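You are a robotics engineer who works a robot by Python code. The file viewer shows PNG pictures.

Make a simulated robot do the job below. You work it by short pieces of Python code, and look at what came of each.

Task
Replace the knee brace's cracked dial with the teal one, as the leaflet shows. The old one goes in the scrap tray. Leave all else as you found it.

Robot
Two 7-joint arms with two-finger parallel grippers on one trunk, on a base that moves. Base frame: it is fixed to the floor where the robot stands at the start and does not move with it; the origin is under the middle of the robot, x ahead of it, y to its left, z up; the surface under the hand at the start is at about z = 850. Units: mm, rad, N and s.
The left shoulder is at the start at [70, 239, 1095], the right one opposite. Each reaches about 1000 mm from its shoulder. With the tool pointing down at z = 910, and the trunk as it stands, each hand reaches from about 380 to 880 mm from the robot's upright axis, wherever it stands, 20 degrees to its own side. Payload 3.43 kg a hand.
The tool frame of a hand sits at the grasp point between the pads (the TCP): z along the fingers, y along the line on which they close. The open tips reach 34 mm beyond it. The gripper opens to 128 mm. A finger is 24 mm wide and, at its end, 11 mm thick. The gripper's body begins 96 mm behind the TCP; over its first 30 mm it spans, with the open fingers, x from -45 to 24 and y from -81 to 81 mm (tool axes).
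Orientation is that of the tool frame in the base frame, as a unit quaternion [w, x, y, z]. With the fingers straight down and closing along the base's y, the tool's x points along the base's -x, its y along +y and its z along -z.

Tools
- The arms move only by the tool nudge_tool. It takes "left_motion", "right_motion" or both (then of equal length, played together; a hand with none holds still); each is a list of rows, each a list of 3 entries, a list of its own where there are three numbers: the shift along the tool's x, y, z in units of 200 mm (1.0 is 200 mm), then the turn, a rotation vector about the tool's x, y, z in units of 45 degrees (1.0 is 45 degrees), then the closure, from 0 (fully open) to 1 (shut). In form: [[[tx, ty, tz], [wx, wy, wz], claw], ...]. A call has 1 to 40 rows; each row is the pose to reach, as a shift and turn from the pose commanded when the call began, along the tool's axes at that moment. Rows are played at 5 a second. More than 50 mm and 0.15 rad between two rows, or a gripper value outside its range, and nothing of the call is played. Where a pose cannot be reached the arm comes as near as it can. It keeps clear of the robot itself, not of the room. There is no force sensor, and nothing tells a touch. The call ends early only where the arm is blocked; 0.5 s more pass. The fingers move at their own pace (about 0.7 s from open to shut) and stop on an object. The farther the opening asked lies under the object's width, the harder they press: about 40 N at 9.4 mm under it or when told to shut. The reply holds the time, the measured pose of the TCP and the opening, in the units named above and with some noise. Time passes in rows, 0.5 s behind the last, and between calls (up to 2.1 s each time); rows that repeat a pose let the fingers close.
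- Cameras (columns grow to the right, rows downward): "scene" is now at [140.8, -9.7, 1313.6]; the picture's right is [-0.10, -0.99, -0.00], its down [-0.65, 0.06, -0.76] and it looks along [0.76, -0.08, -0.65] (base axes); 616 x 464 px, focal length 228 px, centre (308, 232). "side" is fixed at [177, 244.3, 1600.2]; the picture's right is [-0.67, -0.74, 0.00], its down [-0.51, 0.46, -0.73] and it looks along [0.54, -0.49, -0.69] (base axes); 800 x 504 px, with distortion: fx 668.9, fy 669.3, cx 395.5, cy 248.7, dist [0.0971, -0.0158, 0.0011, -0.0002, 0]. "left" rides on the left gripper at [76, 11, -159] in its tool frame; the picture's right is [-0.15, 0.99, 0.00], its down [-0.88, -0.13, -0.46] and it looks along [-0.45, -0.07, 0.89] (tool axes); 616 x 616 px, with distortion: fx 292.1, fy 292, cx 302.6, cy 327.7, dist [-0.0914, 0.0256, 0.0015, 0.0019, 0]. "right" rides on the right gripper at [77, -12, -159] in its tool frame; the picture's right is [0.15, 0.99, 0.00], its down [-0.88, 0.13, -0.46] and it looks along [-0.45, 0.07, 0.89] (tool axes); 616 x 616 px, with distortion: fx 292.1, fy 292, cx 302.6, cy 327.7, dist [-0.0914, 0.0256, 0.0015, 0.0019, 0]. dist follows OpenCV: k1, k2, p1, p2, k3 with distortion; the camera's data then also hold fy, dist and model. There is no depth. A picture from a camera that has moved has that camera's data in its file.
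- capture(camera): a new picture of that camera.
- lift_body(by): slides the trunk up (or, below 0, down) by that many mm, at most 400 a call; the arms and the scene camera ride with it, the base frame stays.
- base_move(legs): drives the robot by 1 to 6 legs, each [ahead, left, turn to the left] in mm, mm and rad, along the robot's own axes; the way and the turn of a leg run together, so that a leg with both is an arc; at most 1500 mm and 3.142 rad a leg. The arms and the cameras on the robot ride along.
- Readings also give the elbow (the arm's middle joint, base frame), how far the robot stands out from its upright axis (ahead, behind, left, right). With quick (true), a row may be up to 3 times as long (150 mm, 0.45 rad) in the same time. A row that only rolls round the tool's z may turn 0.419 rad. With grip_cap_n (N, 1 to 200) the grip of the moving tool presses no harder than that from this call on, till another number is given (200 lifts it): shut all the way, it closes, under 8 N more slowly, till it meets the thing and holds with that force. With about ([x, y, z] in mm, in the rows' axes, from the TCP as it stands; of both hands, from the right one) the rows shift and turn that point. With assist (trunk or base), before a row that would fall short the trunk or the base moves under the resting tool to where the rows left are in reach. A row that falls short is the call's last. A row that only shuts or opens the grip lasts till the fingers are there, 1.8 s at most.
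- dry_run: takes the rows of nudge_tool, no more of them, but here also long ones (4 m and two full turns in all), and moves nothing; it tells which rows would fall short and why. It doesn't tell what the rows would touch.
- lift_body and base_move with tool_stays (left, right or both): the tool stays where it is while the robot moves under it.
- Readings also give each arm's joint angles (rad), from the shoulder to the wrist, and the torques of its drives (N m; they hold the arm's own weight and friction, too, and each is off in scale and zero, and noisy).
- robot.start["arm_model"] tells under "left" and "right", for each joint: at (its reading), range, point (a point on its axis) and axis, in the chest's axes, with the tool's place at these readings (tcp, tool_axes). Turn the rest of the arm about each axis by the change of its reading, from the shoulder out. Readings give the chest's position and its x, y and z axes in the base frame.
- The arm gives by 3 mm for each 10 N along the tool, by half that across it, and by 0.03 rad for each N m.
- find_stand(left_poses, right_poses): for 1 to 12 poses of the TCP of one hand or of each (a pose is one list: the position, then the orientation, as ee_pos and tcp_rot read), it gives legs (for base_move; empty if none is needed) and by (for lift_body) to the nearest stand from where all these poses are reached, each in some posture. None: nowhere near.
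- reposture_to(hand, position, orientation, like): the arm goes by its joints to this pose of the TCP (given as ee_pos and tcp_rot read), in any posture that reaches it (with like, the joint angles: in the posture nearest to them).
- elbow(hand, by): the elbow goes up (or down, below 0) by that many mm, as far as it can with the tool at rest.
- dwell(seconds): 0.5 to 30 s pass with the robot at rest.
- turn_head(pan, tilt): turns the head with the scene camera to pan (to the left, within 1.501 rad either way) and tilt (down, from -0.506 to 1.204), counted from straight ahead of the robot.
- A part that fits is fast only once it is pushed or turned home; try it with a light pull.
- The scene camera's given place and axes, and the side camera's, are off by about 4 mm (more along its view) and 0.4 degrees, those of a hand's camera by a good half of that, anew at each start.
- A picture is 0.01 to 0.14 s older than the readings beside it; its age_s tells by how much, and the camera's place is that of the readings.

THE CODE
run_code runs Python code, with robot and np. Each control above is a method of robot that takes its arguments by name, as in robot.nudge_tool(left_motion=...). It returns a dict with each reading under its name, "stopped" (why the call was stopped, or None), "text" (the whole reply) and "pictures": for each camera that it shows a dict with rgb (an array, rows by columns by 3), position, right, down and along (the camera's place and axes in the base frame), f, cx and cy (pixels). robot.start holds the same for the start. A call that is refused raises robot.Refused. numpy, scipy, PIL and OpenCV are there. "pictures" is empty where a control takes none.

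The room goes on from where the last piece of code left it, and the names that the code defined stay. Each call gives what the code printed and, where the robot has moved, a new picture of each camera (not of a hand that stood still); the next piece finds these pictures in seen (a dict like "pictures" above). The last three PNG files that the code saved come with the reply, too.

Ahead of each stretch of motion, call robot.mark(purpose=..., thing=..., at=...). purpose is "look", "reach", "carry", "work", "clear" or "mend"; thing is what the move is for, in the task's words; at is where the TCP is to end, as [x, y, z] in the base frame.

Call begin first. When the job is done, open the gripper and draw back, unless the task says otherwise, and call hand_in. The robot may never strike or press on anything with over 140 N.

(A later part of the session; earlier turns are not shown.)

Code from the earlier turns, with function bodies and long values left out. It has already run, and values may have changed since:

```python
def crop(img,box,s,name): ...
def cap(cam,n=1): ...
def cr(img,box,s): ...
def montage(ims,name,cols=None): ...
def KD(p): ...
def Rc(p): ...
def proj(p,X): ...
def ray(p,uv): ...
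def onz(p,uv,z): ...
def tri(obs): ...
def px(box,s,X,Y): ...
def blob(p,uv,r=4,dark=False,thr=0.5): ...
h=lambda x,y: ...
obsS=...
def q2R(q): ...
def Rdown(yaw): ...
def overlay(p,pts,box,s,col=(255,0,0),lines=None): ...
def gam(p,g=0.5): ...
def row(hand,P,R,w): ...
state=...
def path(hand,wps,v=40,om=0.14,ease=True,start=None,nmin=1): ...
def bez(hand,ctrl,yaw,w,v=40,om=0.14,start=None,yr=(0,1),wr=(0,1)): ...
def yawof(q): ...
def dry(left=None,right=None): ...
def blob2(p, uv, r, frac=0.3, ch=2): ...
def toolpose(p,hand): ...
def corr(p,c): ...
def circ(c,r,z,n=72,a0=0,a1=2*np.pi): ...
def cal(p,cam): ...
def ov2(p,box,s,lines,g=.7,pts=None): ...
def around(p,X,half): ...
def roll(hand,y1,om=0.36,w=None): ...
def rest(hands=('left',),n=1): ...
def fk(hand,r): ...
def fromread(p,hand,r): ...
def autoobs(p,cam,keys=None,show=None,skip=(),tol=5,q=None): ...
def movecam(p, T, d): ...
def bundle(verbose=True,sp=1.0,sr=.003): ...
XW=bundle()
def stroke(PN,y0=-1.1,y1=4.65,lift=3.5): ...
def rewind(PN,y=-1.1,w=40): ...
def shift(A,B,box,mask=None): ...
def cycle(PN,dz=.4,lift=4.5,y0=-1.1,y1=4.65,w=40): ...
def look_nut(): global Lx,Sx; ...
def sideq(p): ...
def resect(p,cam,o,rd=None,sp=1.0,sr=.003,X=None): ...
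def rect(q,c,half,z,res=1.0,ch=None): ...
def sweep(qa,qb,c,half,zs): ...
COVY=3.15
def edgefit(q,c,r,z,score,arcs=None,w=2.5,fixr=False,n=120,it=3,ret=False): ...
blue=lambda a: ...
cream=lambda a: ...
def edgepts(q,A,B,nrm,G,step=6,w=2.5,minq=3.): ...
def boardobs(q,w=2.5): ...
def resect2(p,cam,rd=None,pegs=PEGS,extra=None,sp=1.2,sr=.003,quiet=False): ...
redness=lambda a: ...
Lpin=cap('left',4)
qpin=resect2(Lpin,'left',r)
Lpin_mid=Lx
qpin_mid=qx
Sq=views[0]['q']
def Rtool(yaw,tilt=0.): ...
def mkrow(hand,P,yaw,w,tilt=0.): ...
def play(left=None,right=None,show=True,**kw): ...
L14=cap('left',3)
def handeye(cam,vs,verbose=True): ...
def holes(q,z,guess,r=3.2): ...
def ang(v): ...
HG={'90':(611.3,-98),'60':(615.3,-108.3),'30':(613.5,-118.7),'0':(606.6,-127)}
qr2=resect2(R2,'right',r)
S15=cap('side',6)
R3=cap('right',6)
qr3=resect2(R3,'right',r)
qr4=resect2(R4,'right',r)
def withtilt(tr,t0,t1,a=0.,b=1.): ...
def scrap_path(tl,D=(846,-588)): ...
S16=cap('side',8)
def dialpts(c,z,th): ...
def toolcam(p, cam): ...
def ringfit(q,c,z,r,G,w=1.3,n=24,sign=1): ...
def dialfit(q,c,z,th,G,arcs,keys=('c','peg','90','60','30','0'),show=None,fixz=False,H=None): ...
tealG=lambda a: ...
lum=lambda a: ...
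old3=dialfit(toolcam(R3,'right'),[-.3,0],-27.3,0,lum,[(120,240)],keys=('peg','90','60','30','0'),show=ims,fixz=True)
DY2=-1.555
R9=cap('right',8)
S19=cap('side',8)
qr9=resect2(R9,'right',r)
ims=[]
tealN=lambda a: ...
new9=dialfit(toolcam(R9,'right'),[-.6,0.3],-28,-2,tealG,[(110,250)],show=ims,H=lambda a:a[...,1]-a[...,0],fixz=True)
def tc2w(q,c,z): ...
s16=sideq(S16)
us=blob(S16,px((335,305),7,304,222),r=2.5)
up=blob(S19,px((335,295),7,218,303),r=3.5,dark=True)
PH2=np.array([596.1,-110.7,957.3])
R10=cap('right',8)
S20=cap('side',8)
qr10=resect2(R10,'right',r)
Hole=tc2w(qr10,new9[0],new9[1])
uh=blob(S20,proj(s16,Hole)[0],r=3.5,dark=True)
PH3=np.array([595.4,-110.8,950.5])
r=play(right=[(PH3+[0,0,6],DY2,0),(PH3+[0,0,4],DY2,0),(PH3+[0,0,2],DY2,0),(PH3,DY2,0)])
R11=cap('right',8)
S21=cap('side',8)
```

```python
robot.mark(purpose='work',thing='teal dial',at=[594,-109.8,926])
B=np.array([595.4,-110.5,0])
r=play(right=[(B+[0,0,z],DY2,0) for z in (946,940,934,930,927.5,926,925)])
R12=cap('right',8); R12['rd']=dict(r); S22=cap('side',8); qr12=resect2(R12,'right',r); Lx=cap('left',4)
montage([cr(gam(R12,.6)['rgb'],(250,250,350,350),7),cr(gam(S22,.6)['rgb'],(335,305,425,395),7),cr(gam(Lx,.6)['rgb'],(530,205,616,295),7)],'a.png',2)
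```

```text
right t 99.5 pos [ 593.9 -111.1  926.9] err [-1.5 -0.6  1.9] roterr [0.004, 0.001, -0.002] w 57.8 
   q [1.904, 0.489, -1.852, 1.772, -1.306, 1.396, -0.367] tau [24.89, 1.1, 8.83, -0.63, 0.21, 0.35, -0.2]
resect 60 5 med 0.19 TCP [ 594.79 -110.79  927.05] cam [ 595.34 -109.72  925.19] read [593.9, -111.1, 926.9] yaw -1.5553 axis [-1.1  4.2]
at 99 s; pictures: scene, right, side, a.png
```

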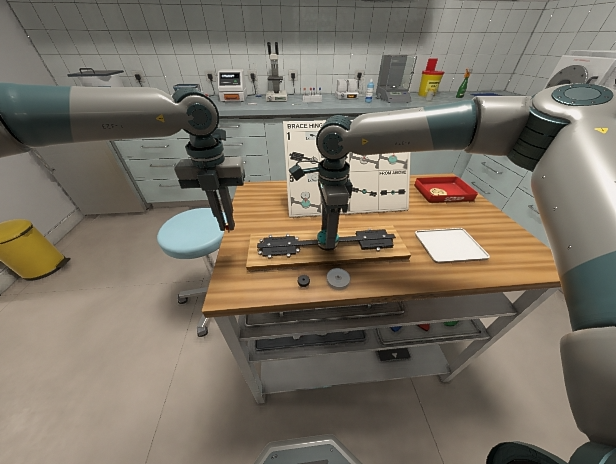

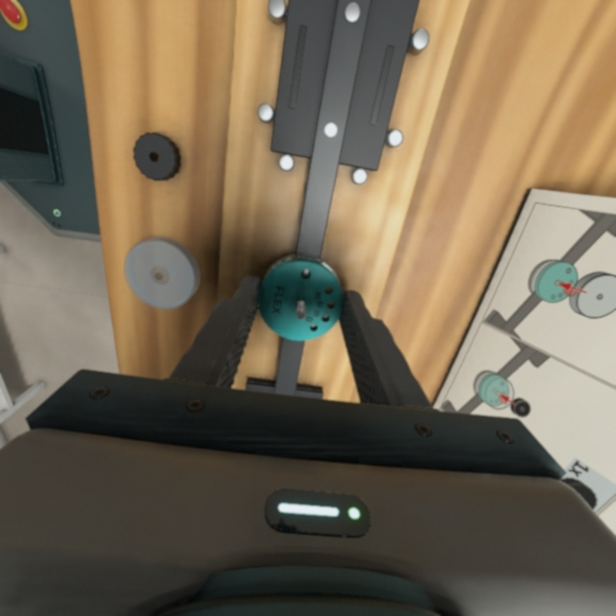

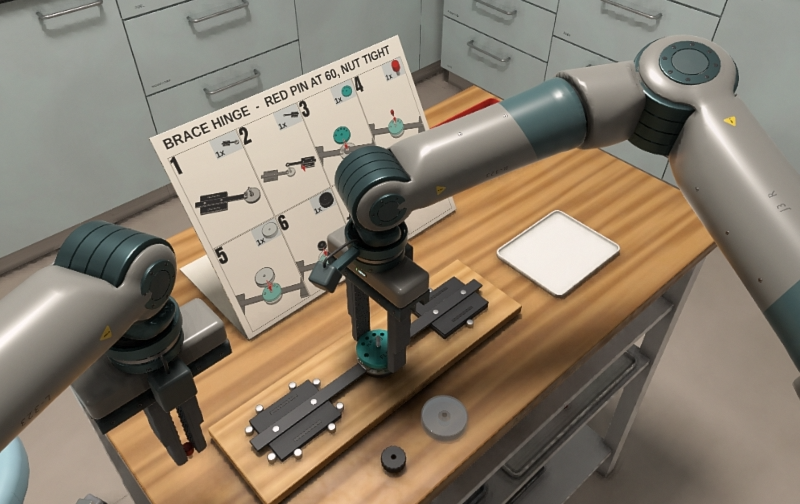

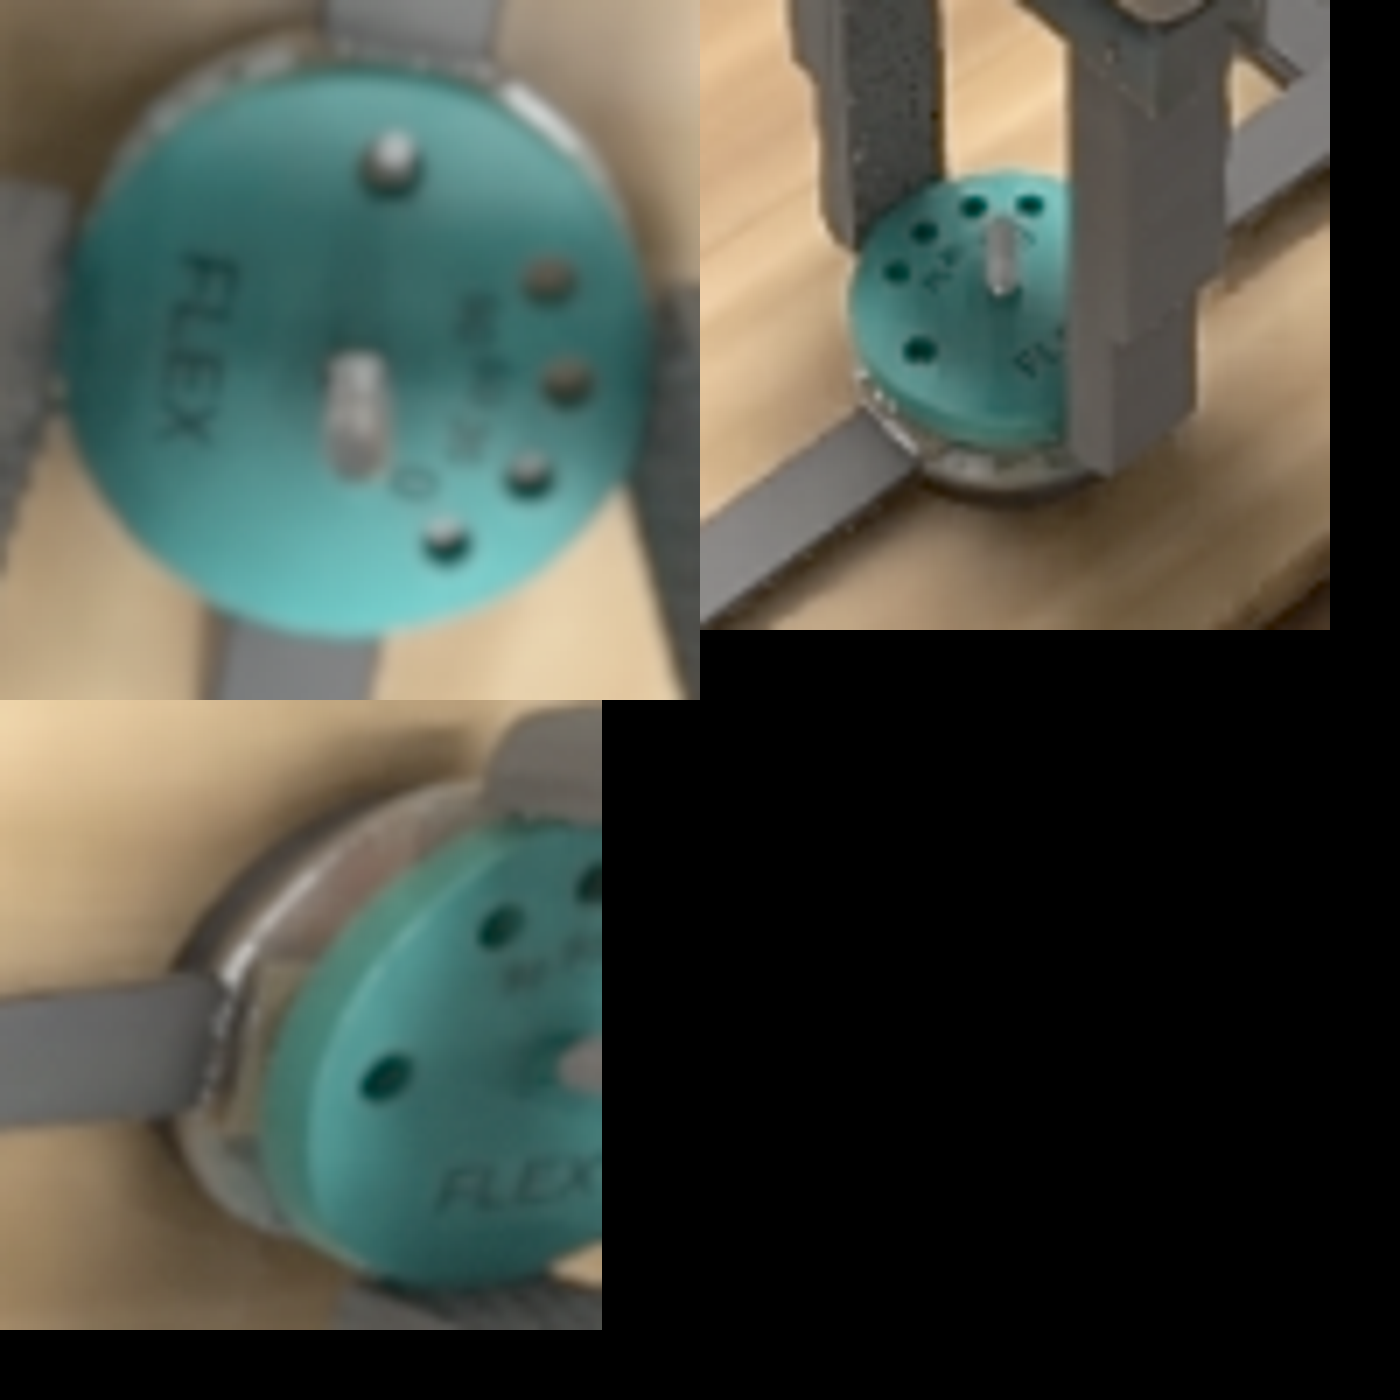

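```python
robot.mark(purpose='work',thing='teal dial',at=[594,-110,922.5])
B=np.array([595.2,-110.3,0])
r=play(right=[(B+[0,0,z],DY2,0) for z in (923,921,919.5,918.5)])
R13=cap('right',8); R13['rd']=dict(r); S23=cap('side',8); qr13=resect2(R13,'right',r); Lx=cap('left',4)
montage([cr(gam(R13,.6)['rgb'],(250,250,350,350),6),cr(gam(S23,.6)['rgb'],(335,305,425,395),7),cr(gam(Lx,.6)['rgb'],(530,205,616,295),7),cr(gam(R3,.6)['rgb'],(250,250,350,350),6),cr(gam(S15,.6)['rgb'],(335,305,425,395),7),cr(gam(L14,.6)['rgb'],(530,205,616,295),7)],'a.png',3)
```

```text
right t 100.4 pos [ 592.8 -111.3  920.7] err [-2.4 -1.   2.2] roterr [0.004, 0.001, -0.002] w 57.8 
   q [1.897, 0.49, -1.855, 1.775, -1.314, 1.389, -0.363] tau [23.89, 1.53, 7.9, -0.38, -0.07, 0.35, -0.16]
resect 58 5 med 0.19 TCP [ 594.15 -110.83  921.57] cam [ 594.82 -110.73  921.05] read [592.8, -111.3, 920.7] yaw -1.5547 axis [-1.3  4.2]
at 100 s; pictures: scene, right, side, a.png
```

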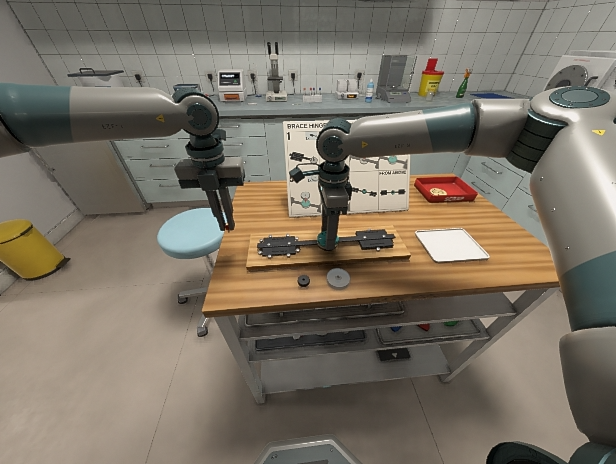

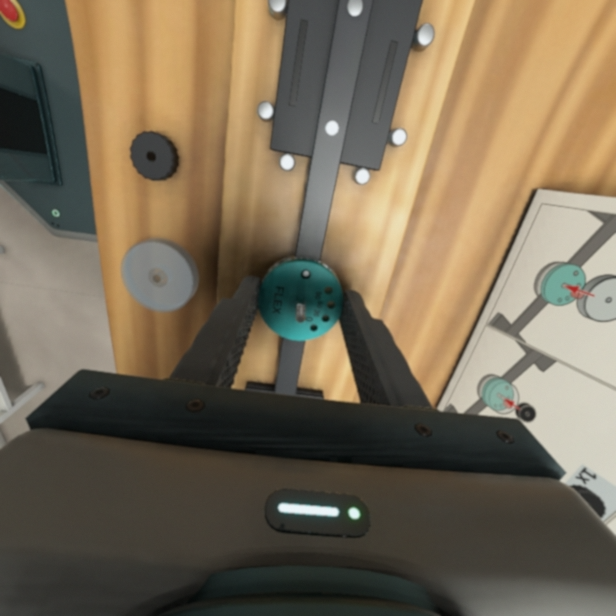

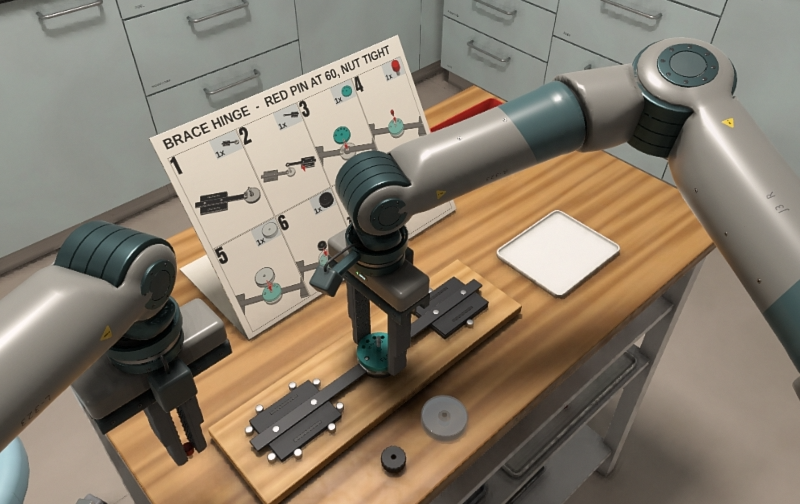

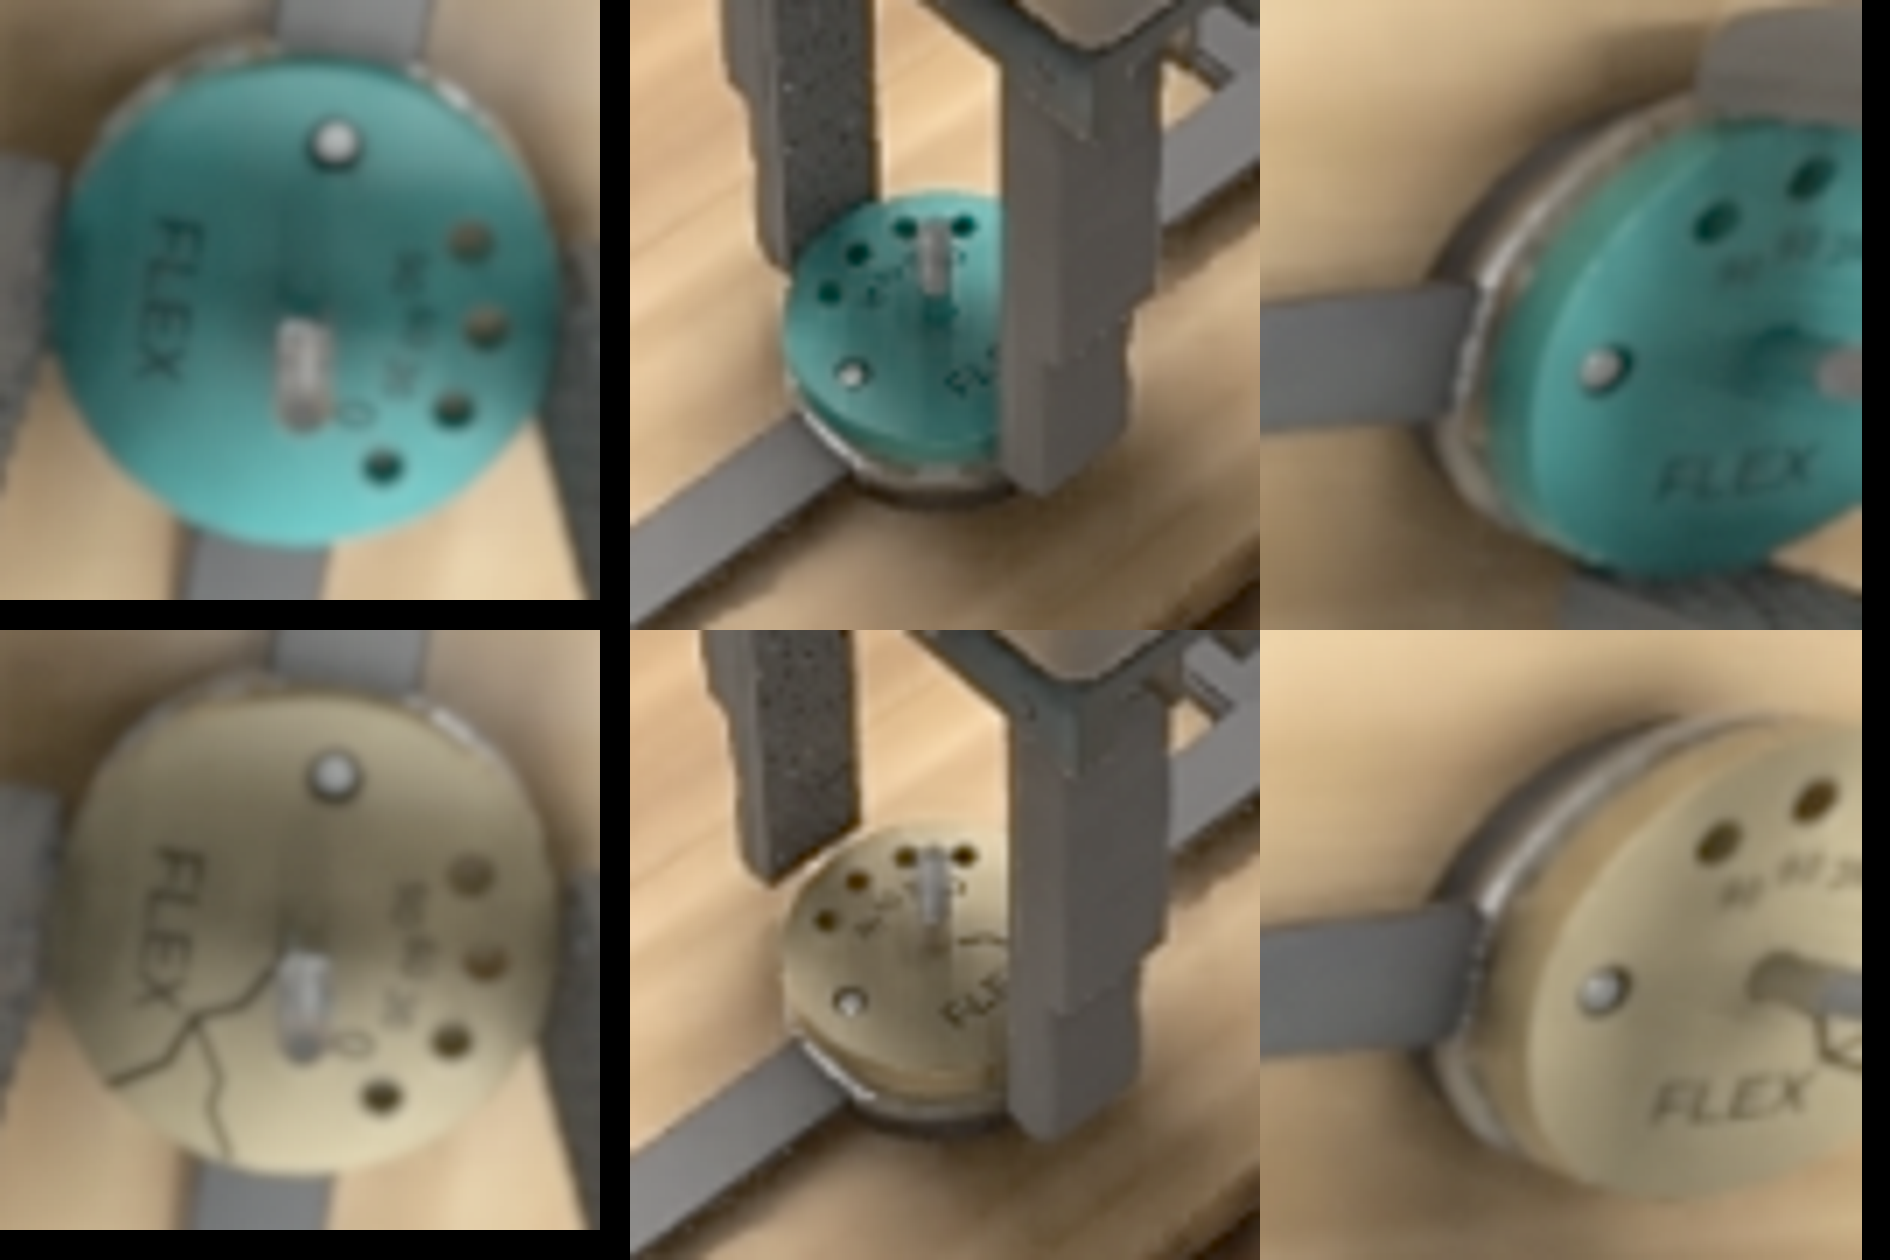

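```python
robot.mark(purpose='clear',thing='teal dial',at=[594,-110,925])
r=play(right=[(B+[0,0,920],DY2,62),(B+[0,0,921],DY2,72)])
R14=cap('right',8); R14['rd']=dict(r); S24=cap('side',8); qr14=resect2(R14,'right',r); L17=cap('left',6); L17['rd']=dict(r)
ims=[]
d14=dialfit(qr14,[594,-110.6],895,89,tealG,[(200,340)],keys=('90','60','30','0'),show=ims,H=lambda a:a[...,1]-a[...,0],fixz=True)
d2=dialfit(qr2,[594,-110.6],895,88,lum,[(230,310)],keys=('peg','90','60','30','0'),show=ims,fixz=True)
print(dialpts(d14[0],895,d14[2])['60'],dialpts(d2[0],895,d2[2])['60'])
for nm,q in (('teal R',qr14),('old R',qr2),('teal S',sideq(S24)),('old S',sideq(S15))): print(nm,holes(q,895,HG,r=2.8))
q17=resect2(L17,'left',r); q14=resect2(L14,'left',None)
print(holes(q17,895,{k:HG[k] for k in('90','60')}),holes(q14,895,{k:HG[k] for k in('90','60')}))
print('pin in hand',[ (qq['T']+qq['R'].apply([0,0,36])) for qq in (qpin,qpin_mid)])
montage(ims+[cr(gam(p,.6)['rgb'],(280,280,320,320),12) for p in (Lpin,L17)],'a.png',2)
```

```text
right t 101.2 pos [ 593.  -112.3  921.7] err [-2.2 -2.   0.7] roterr [0.004, 0.001, -0.002] w 71.9 
   q [1.897, 0.49, -1.854, 1.775, -1.312, 1.393, -0.365] tau [26.09, -0.13, 9.58, -1.19, 0.12, 0.07, -0.26]
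resect 61 5 med 0.18 TCP [ 593.93 -111.68  922.39] cam [ 594.56 -109.87  921.53] read [593.0, -112.3, 921.7] yaw -1.5553 axis [-1.1  4.4]
dial c [ 593.73 -110.88] z 895.00 th 89.60 rim [ 593.88 -111.52   28.52    0.11] res [-0.1, 0.3, 0.0, 0.3, 0.2, -0.0, 0.3, -0.1]
dial c [ 594.04 -110.92] z 895.00 th 88.59 rim [ 593.48 -111.06   29.18    0.16] res [-0.1, 0.5, -0.4, 0.2, -0.2, 0.1, 0.0, 0.0, 0.3, 0.1]
[ 614.61 -108.61  895.  ] [ 614.96 -109.02  895.  ]
teal R {'90': array([611.34, -99.53]), '60': array([ 615.06, -108.97]), '30': array([ 613.16, -119.44]), '0': array([ 606.09, -127.95])}
old R {'90': array([611.76, -99.3 ]), '60': array([ 615.39, -108.98]), '30': array([ 613.16, -119.62]), '0': array([ 606.14, -127.96])}
teal S {'90': array([611.1, -98.9]), '60': array([ 614.37, -108.4 ]), '30': array([ 612.77, -119.26]), '0': array([ 606.02, -127.48])}
old S {'90': array([611.79, -98.61]), '60': array([ 614.77, -108.7 ]), '30': array([ 612.88, -119.52]), '0': array([ 606.1 , -127.45])}
resect 90 8 med 0.1 TCP [603.94 149.41 975.26] cam [604.4  149.61 976.82] read [603.6, 150.4, 975.7] yaw -3.1350 axis [-1.4  3.9]
resect 94 8 med 0.1 TCP [603.64 149.75 975.73] cam [604.29 151.97 977.04] read None yaw -3.1350 axis [-0.4  4.8]
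Traceback (most recent call last):
  File "code64", line 11, in <module>
    print(holes(q17,895,{k:HG[k] for k in('90','60')}),holes(q14,895,{k:HG[k] for k in('90','60')}))
                                                       ~~~~~^^^^^^^^^^^^^^^^^^^^^^^^^^^^^^^^^^^^^^^
  File "code49", line 29, in holes
    u=blob(q,uv,r=rr,dark=True,thr=.4); out[k]=onz(q,u,z)[0][:2]
  File "code4", line 9, in blob
    lo=np.percentile(W[m],15); hi=W[m].max(); w=np.clip(W-(lo+thr*(hi-lo)),0,None)*m
                     ~^^^
IndexError: boolean index did not match indexed array along axis 1; size of axis is 14 but size of corresponding boolean axis is 15
at 101 s; pictures: scene, right, side
```

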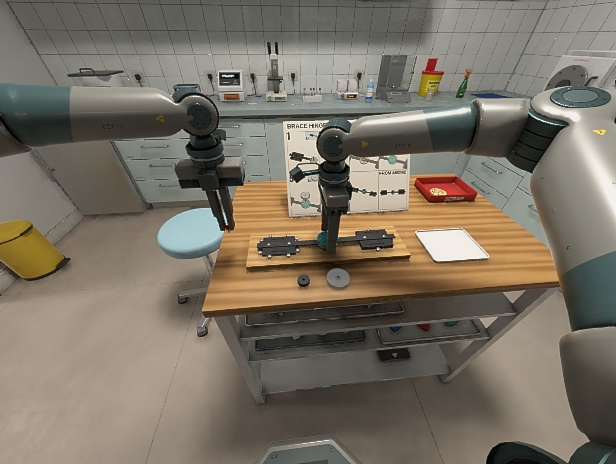

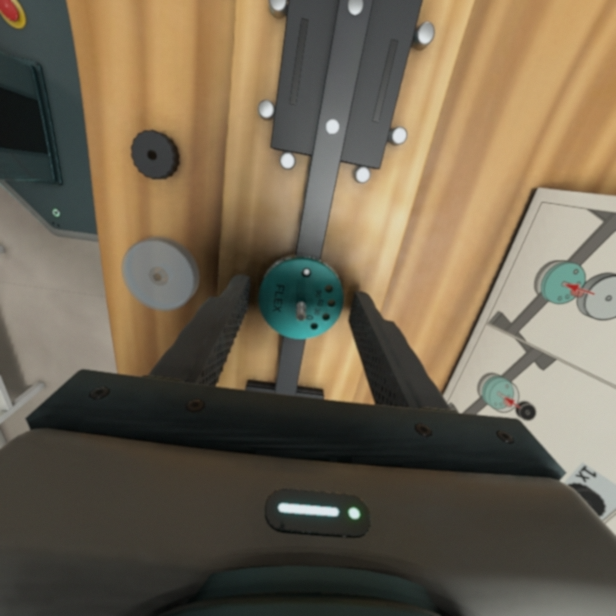

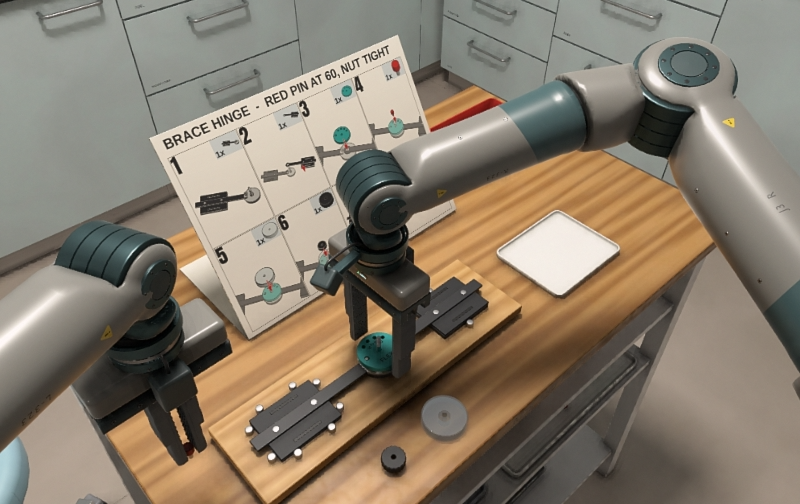

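```python
for p in (Lpin,Lpin_mid,L17): print('pin top in hand',edgefit(toolcam(p,'left'),[-.3,.4],5.7,-25.8,redness,arcs=[(125,215)],w=1.5,n=60,fixr=True))
print([ (qq['T']+qq['R'].apply([0,0,36])) for qq in (qpin,qpin_mid)])
P=state['right']['P']
tr=[(P+[0,0,8],DY2,76),(P+[0,0,26],DY2,80)]
tr+=bez('right',[P+[0,0,100],[570,-300,1030],[540,-420,1040]],-1.0,100,v=45,start=tr[-1],yr=(.2,1))
PPH=np.array([616.2,-110.8,947.0])
Pl=state['left']['P']
tl=[(Pl,COVY,0)]*2+bez('left',[[612,20,990],[616.2,-100,1000],[616.2,-110.8,985],PPH+[0,0,6]],COVY,0,v=34)+[(PPH,COVY,0)]
for i in range(max(len(tr),len(tl))): print(i,tl[min(i,len(tl)-1)][0],tr[min(i,len(tr)-1)][0])
robot.mark(purpose='carry',thing='red pin',at=[615,-108.4,948])
r=play(left=tl,right=tr)
L18=cap('left',8); L18['rd']=dict(r); S25=cap('side',8); q18=resect2(L18,'left',r); R15=cap('right',4)
montage([cr(gam(L18,.6)['rgb'],(255,255,355,355),7),cr(gam(S25,.6)['rgb'],(335,295,425,385),8)],'a.png')
```

```text
pin top in hand [-0.48 -0.01  5.7   0.05]
pin top in hand [-0.27 -0.06  5.7   0.06]
pin top in hand [1.52 1.02 5.7  0.33]
[array([ 615.79, -107.58,  894.76]), array([ 615.07, -108.01,  900.13])]
0 [605. 150. 975.] [ 595.2 -110.3  929. ]
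1 [605. 150. 975.] [ 595.2 -110.3  947. ]
2 [605.83 134.44 976.77] [ 594.44 -115.9   967.61]
3 [607.41 103.3  980.17] [ 589.84 -148.4   994.91]
4 [608.92  72.12 983.31] [ 583.84 -188.47 1009.9 ]
5 [610.36  40.91 986.07] [ 577.23 -230.14 1019.45]
6 [611.73   9.65 988.3 ] [ 570.13 -272.29 1026.1 ]
7 [613.04 -21.66 989.67] [ 562.49 -314.59 1031.02]
8 [614.27 -53.   989.5 ] [ 554.2  -356.88 1034.9 ]
9 [615.4  -84.07 985.71] [ 545.04 -399.03 1038.3 ]
10 [ 616.16 -108.68  968.45] [ 540. -420. 1040.]
11 [ 616.2 -110.8  953. ] [ 540. -420. 1040.]
12 [ 616.2 -110.8  947. ] [ 540. -420. 1040.]
left t 105.1 pos [ 613.3 -111.1  945.2] err [-2.9 -0.3 -1.8] roterr [0.0, -0.002, -0.0] w 10.8 
   q [1.878, -0.01, -1.796, 1.325, -1.22, 1.429, 1.285] tau [28.62, 3.45, 8.31, -2.23, -0.22, 0.07, -0.13]
right t 105.1 pos [ 539.9 -420.7 1040.6] err [-0.1 -0.7  0.6] roterr [-0.001, 0.003, -0.003] w 100.5 
   q [2.094, 1.101, -1.773, 1.806, -1.281, 1.778, -1.429] tau [18.36, -8.27, 9.23, -1.13, 0.15, 0.07, -0.18]
resect 167 5 med 0.11 TCP [ 612.2  -111.5   945.71] cam [ 613.18 -111.09  945.06] read [613.3, -111.1, 945.2] yaw -3.1346 axis [5.2 0.2]
at 105 s; pictures: scene, right, left, side, a.png
```

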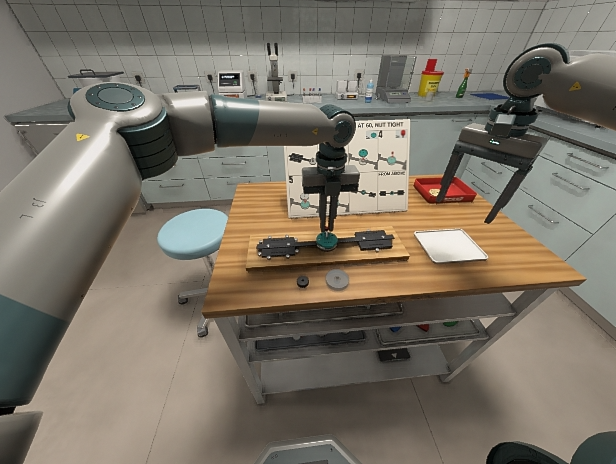

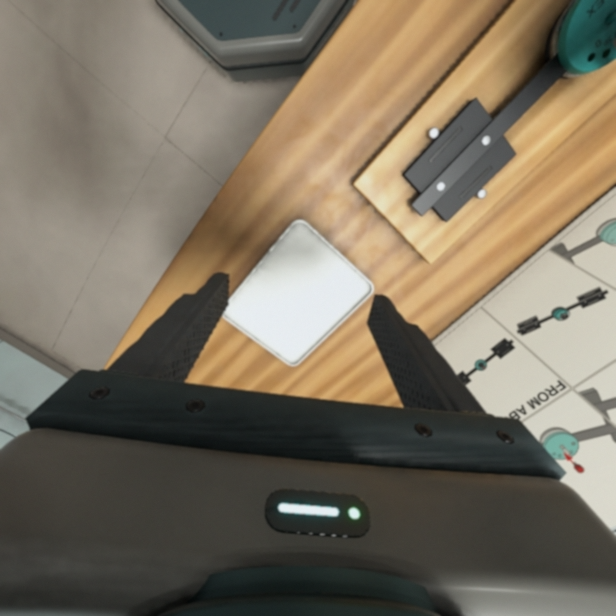

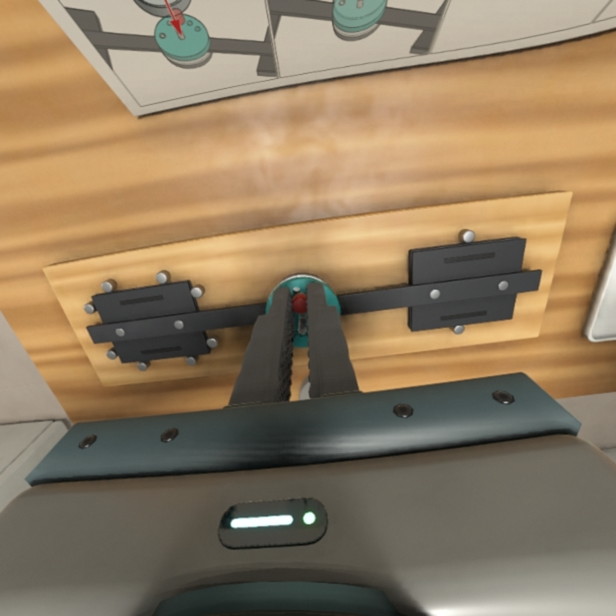

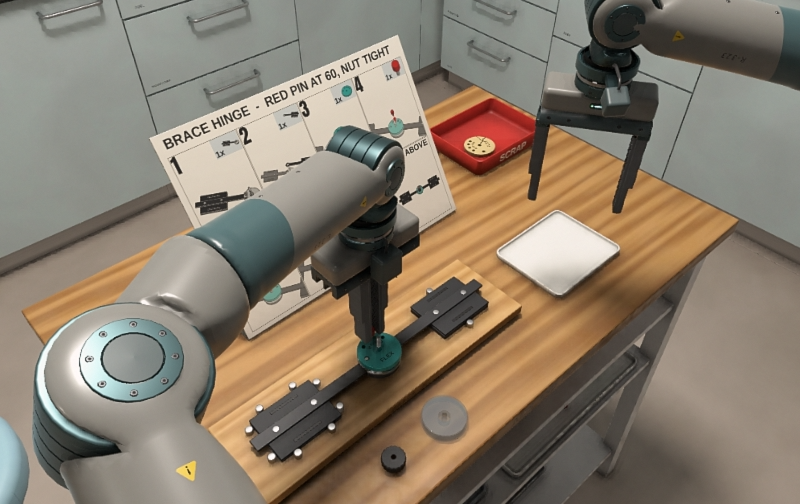

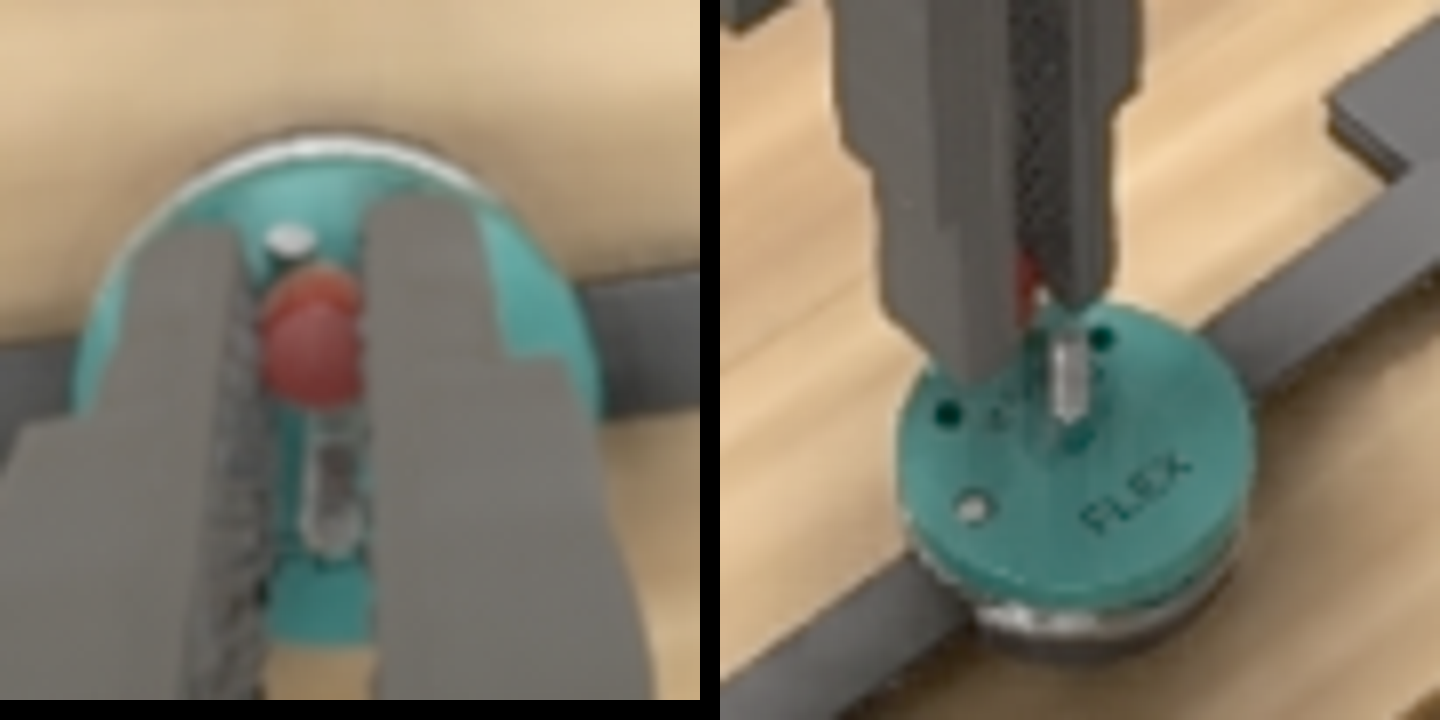

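```python
tq=toolcam(L18,'left')
pt=edgefit(tq,[-.3,0],5.7,-25.8,redness,arcs=[(125,215)],w=1.5,n=60,fixr=True); pb=edgefit(tq,[-.3,0],5.7,-35.6,redness,arcs=[(-40,45)],w=1.5,n=60,fixr=True)
tq0=toolcam(Lpin,'left'); pb0=edgefit(tq0,[-.3,0],5.7,-35.6,lambda a:(a[...,0]-a[...,1])/(a[...,0]+10)*100,arcs=[(-40,45)],w=1.5,n=60,fixr=True)
print('top',pt,'bottom',pb,'bottom at pick',pb0)
hf=edgefit(q18,[614.8,-108.7],2.6,895,lambda a:-(a[...,1]-a[...,0]),arcs=[(-110,110)],w=1.2,n=36); print('hole',hf)
print('dial rim',edgefit(q18,[594,-110.7],29.2,895,tealG,arcs=[(60,85),(-80,-55),(172,186)],fixr=True))
print('pin tip',tc2w(q18,pt[:2],-47.8))
montage([ov2(q18,(280,272,320,320),20,[circ(hf,2.6,895,24)],.6),ov2(tq,(280,272,320,320),20,[circ(pt,5.7,-25.8,36),circ(pb,5.7,-35.6,36)],.6)],'a.png')
```

```text
top [-0.43  0.08  5.7   0.05] bottom [-0.69 -0.    5.7   0.14] bottom at pick [-1.22 -0.1   5.7   0.04]
hole [ 614.81 -108.62    2.43    0.1 ]
dial rim [ 594.04 -110.56   29.2     0.15]
pin tip [ 612.01 -111.42  897.9 ]
at 105 s; pictures: a.png
```

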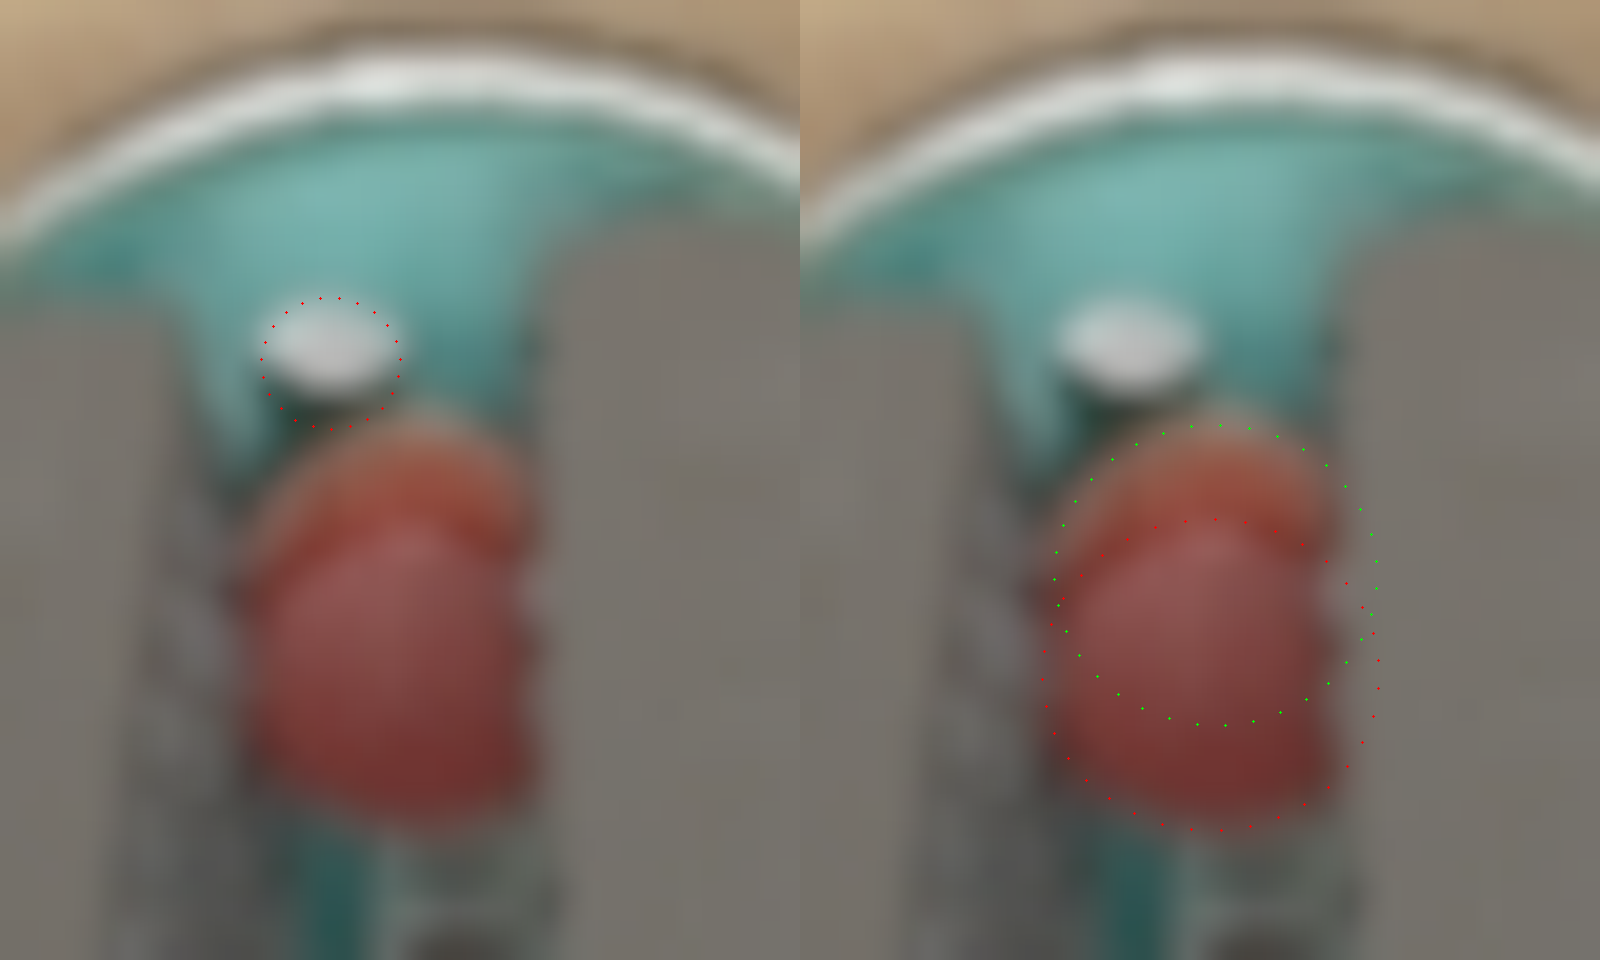

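```python
def pinstate(r):
    global Lp,qp
    Lp=cap('left',8); Lp['rd']=dict(r); qp=resect2(Lp,'left',r)
    tip=tc2w(qp,[-.45,0.03],-47.8); print('tip',tip,'to hole',np.array([614.8,-108.62])-tip[:2]); return tip
robot.mark(purpose='carry',thing='red pin',at=[615,-108.7,945])
PP2=PPH+[2.4,2.2,-0.3]
r=play(left=[(PPH+[1.4,1.3,0],COVY,0),(PP2,COVY,0)])
tip=pinstate(r)
montage([ov2(qp,(280,272,320,320),15,[circ(hf,2.5,895,24)],.6)],'a.png')
```

```text
left t 105.9 pos [ 615.6 -106.7  946.2] err [-3.   1.9 -0.5] roterr [0.0, -0.002, -0.0] w 10.8 
   q [1.878, -0.002, -1.796, 1.323, -1.22, 1.431, 1.276] tau [28.45, 2.53, 8.65, -2.7, -0.08, 0.24, -0.19]
resect 164 6 med 0.12 TCP [ 615.2  -107.13  946.78] cam [ 616.79 -108.1   947.43] read [615.6, -106.7, 946.2] yaw -3.1342 axis [ 5.  -0.1]
tip [ 614.99 -107.11  898.98] to hole [-0.19 -1.51]
at 106 s; pictures: scene, left, side, a.png
```

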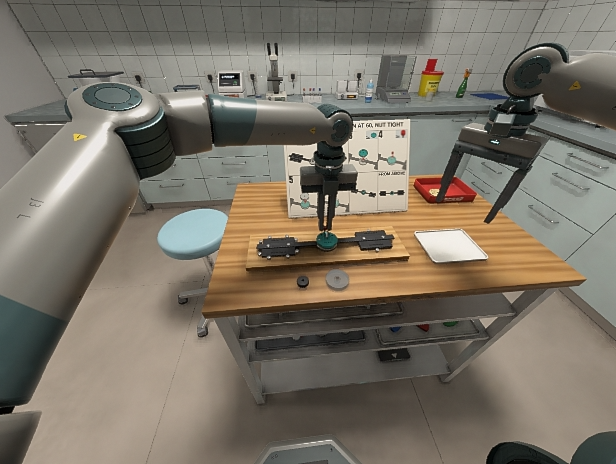

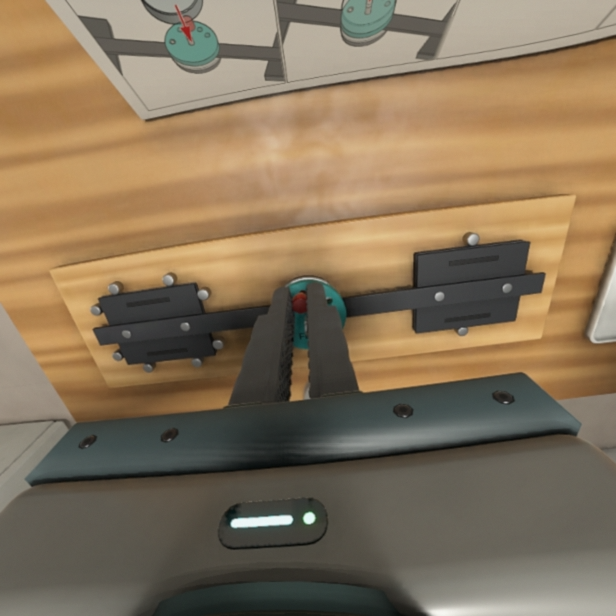

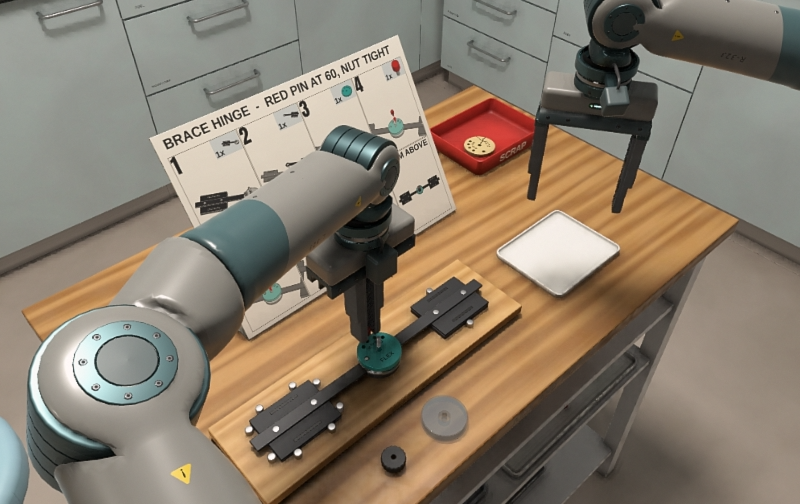

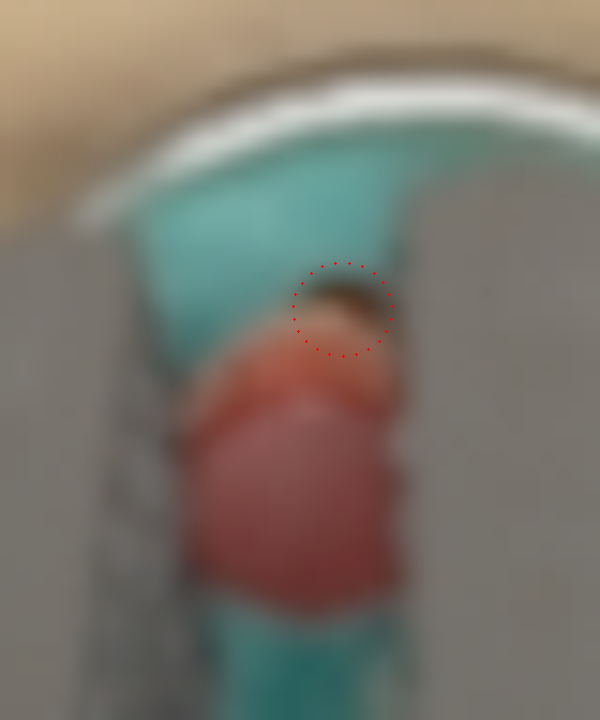

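```python
def creep(hand,P1,n):
    s=state[hand]; return [(s['P']+(np.array(P1)-s['P'])*(i+1)/n,s['yaw'],s['w']) for i in range(n)]
PP3=PP2+[-0.3,-1.2,-2.2]
r=play(left=creep('left',PP3,4)); tip=pinstate(r)
montage([ov2(qp,(280,272,320,320),15,[circ(hf,2.5,895,24)],.6)],'a.png')
```

```text
left t 107.1 pos [ 617.4 -106.7  943.8] err [-0.9  3.1 -0.7] roterr [0.0, -0.002, -0.0] w 10.8 
   q [1.874, -0.005, -1.798, 1.316, -1.222, 1.429, 1.272] tau [28.55, 2.28, 8.79, -1.65, -0.16, 0.05, -0.06]
resect 169 5 med 0.18 TCP [ 616.5  -108.08  944.63] cam [ 617.28 -108.9   944.47] read [617.4, -106.7, 943.8] yaw -3.1347 axis [5.6 0.7]
tip [ 616.31 -108.02  896.83] to hole [-1.51 -0.6 ]
at 107 s; pictures: scene, side, a.png
```

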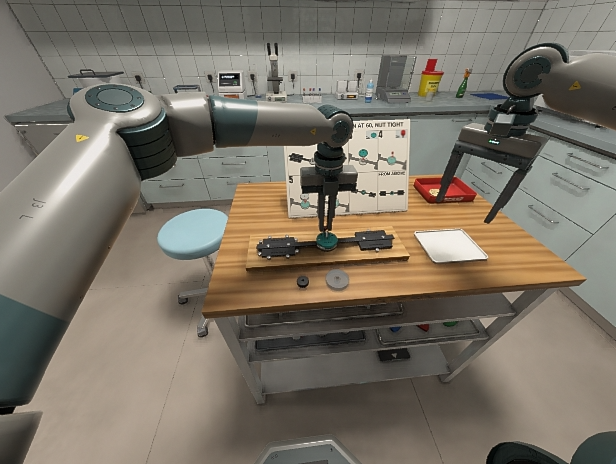

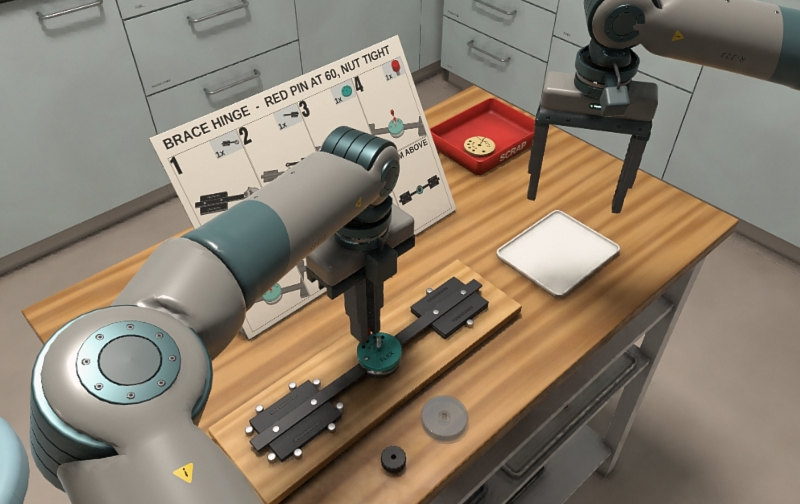

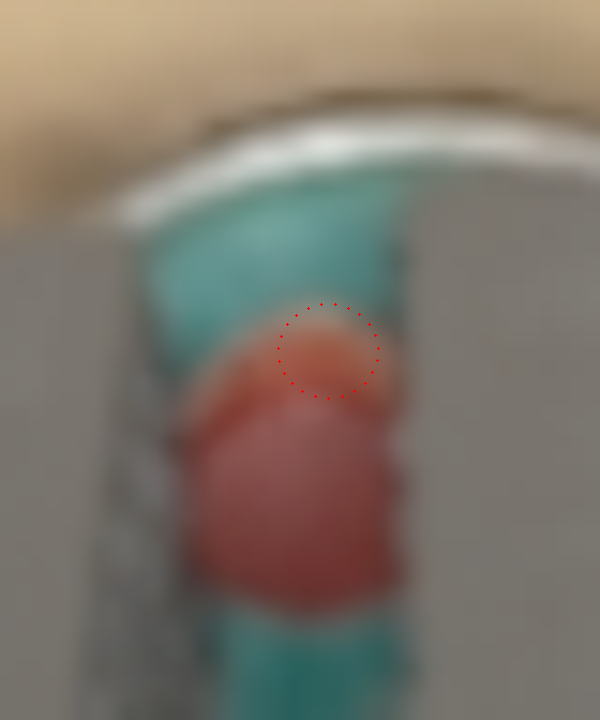

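```python
PP4=PP3+[-1.3,-0.5,-0.6]
r=play(left=creep('left',PP4,4)); tip=pinstate(r)
montage([ov2(qp,(280,272,320,320),15,[circ(hf,2.5,895,24)],.6)],'a.png')
```

```text
left t 107.9 pos [ 615.5 -107.8  942.8] err [-1.5  2.5 -1.1] roterr [0.0, -0.002, -0.0] w 10.8 
   q [1.874, -0.005, -1.798, 1.321, -1.223, 1.428, 1.276] tau [29.43, 2.93, 9.04, -1.43, -0.23, -0.04, -0.1]
resect 169 6 med 0.14 TCP [ 615.3  -108.47  944.09] cam [ 616.38 -107.27  943.82] read [615.5, -107.8, 942.8] yaw -3.1344 axis [5.4 0.3]
tip [ 615.11 -108.43  896.29] to hole [-0.31 -0.19]
at 108 s; pictures: scene, side, a.png
```

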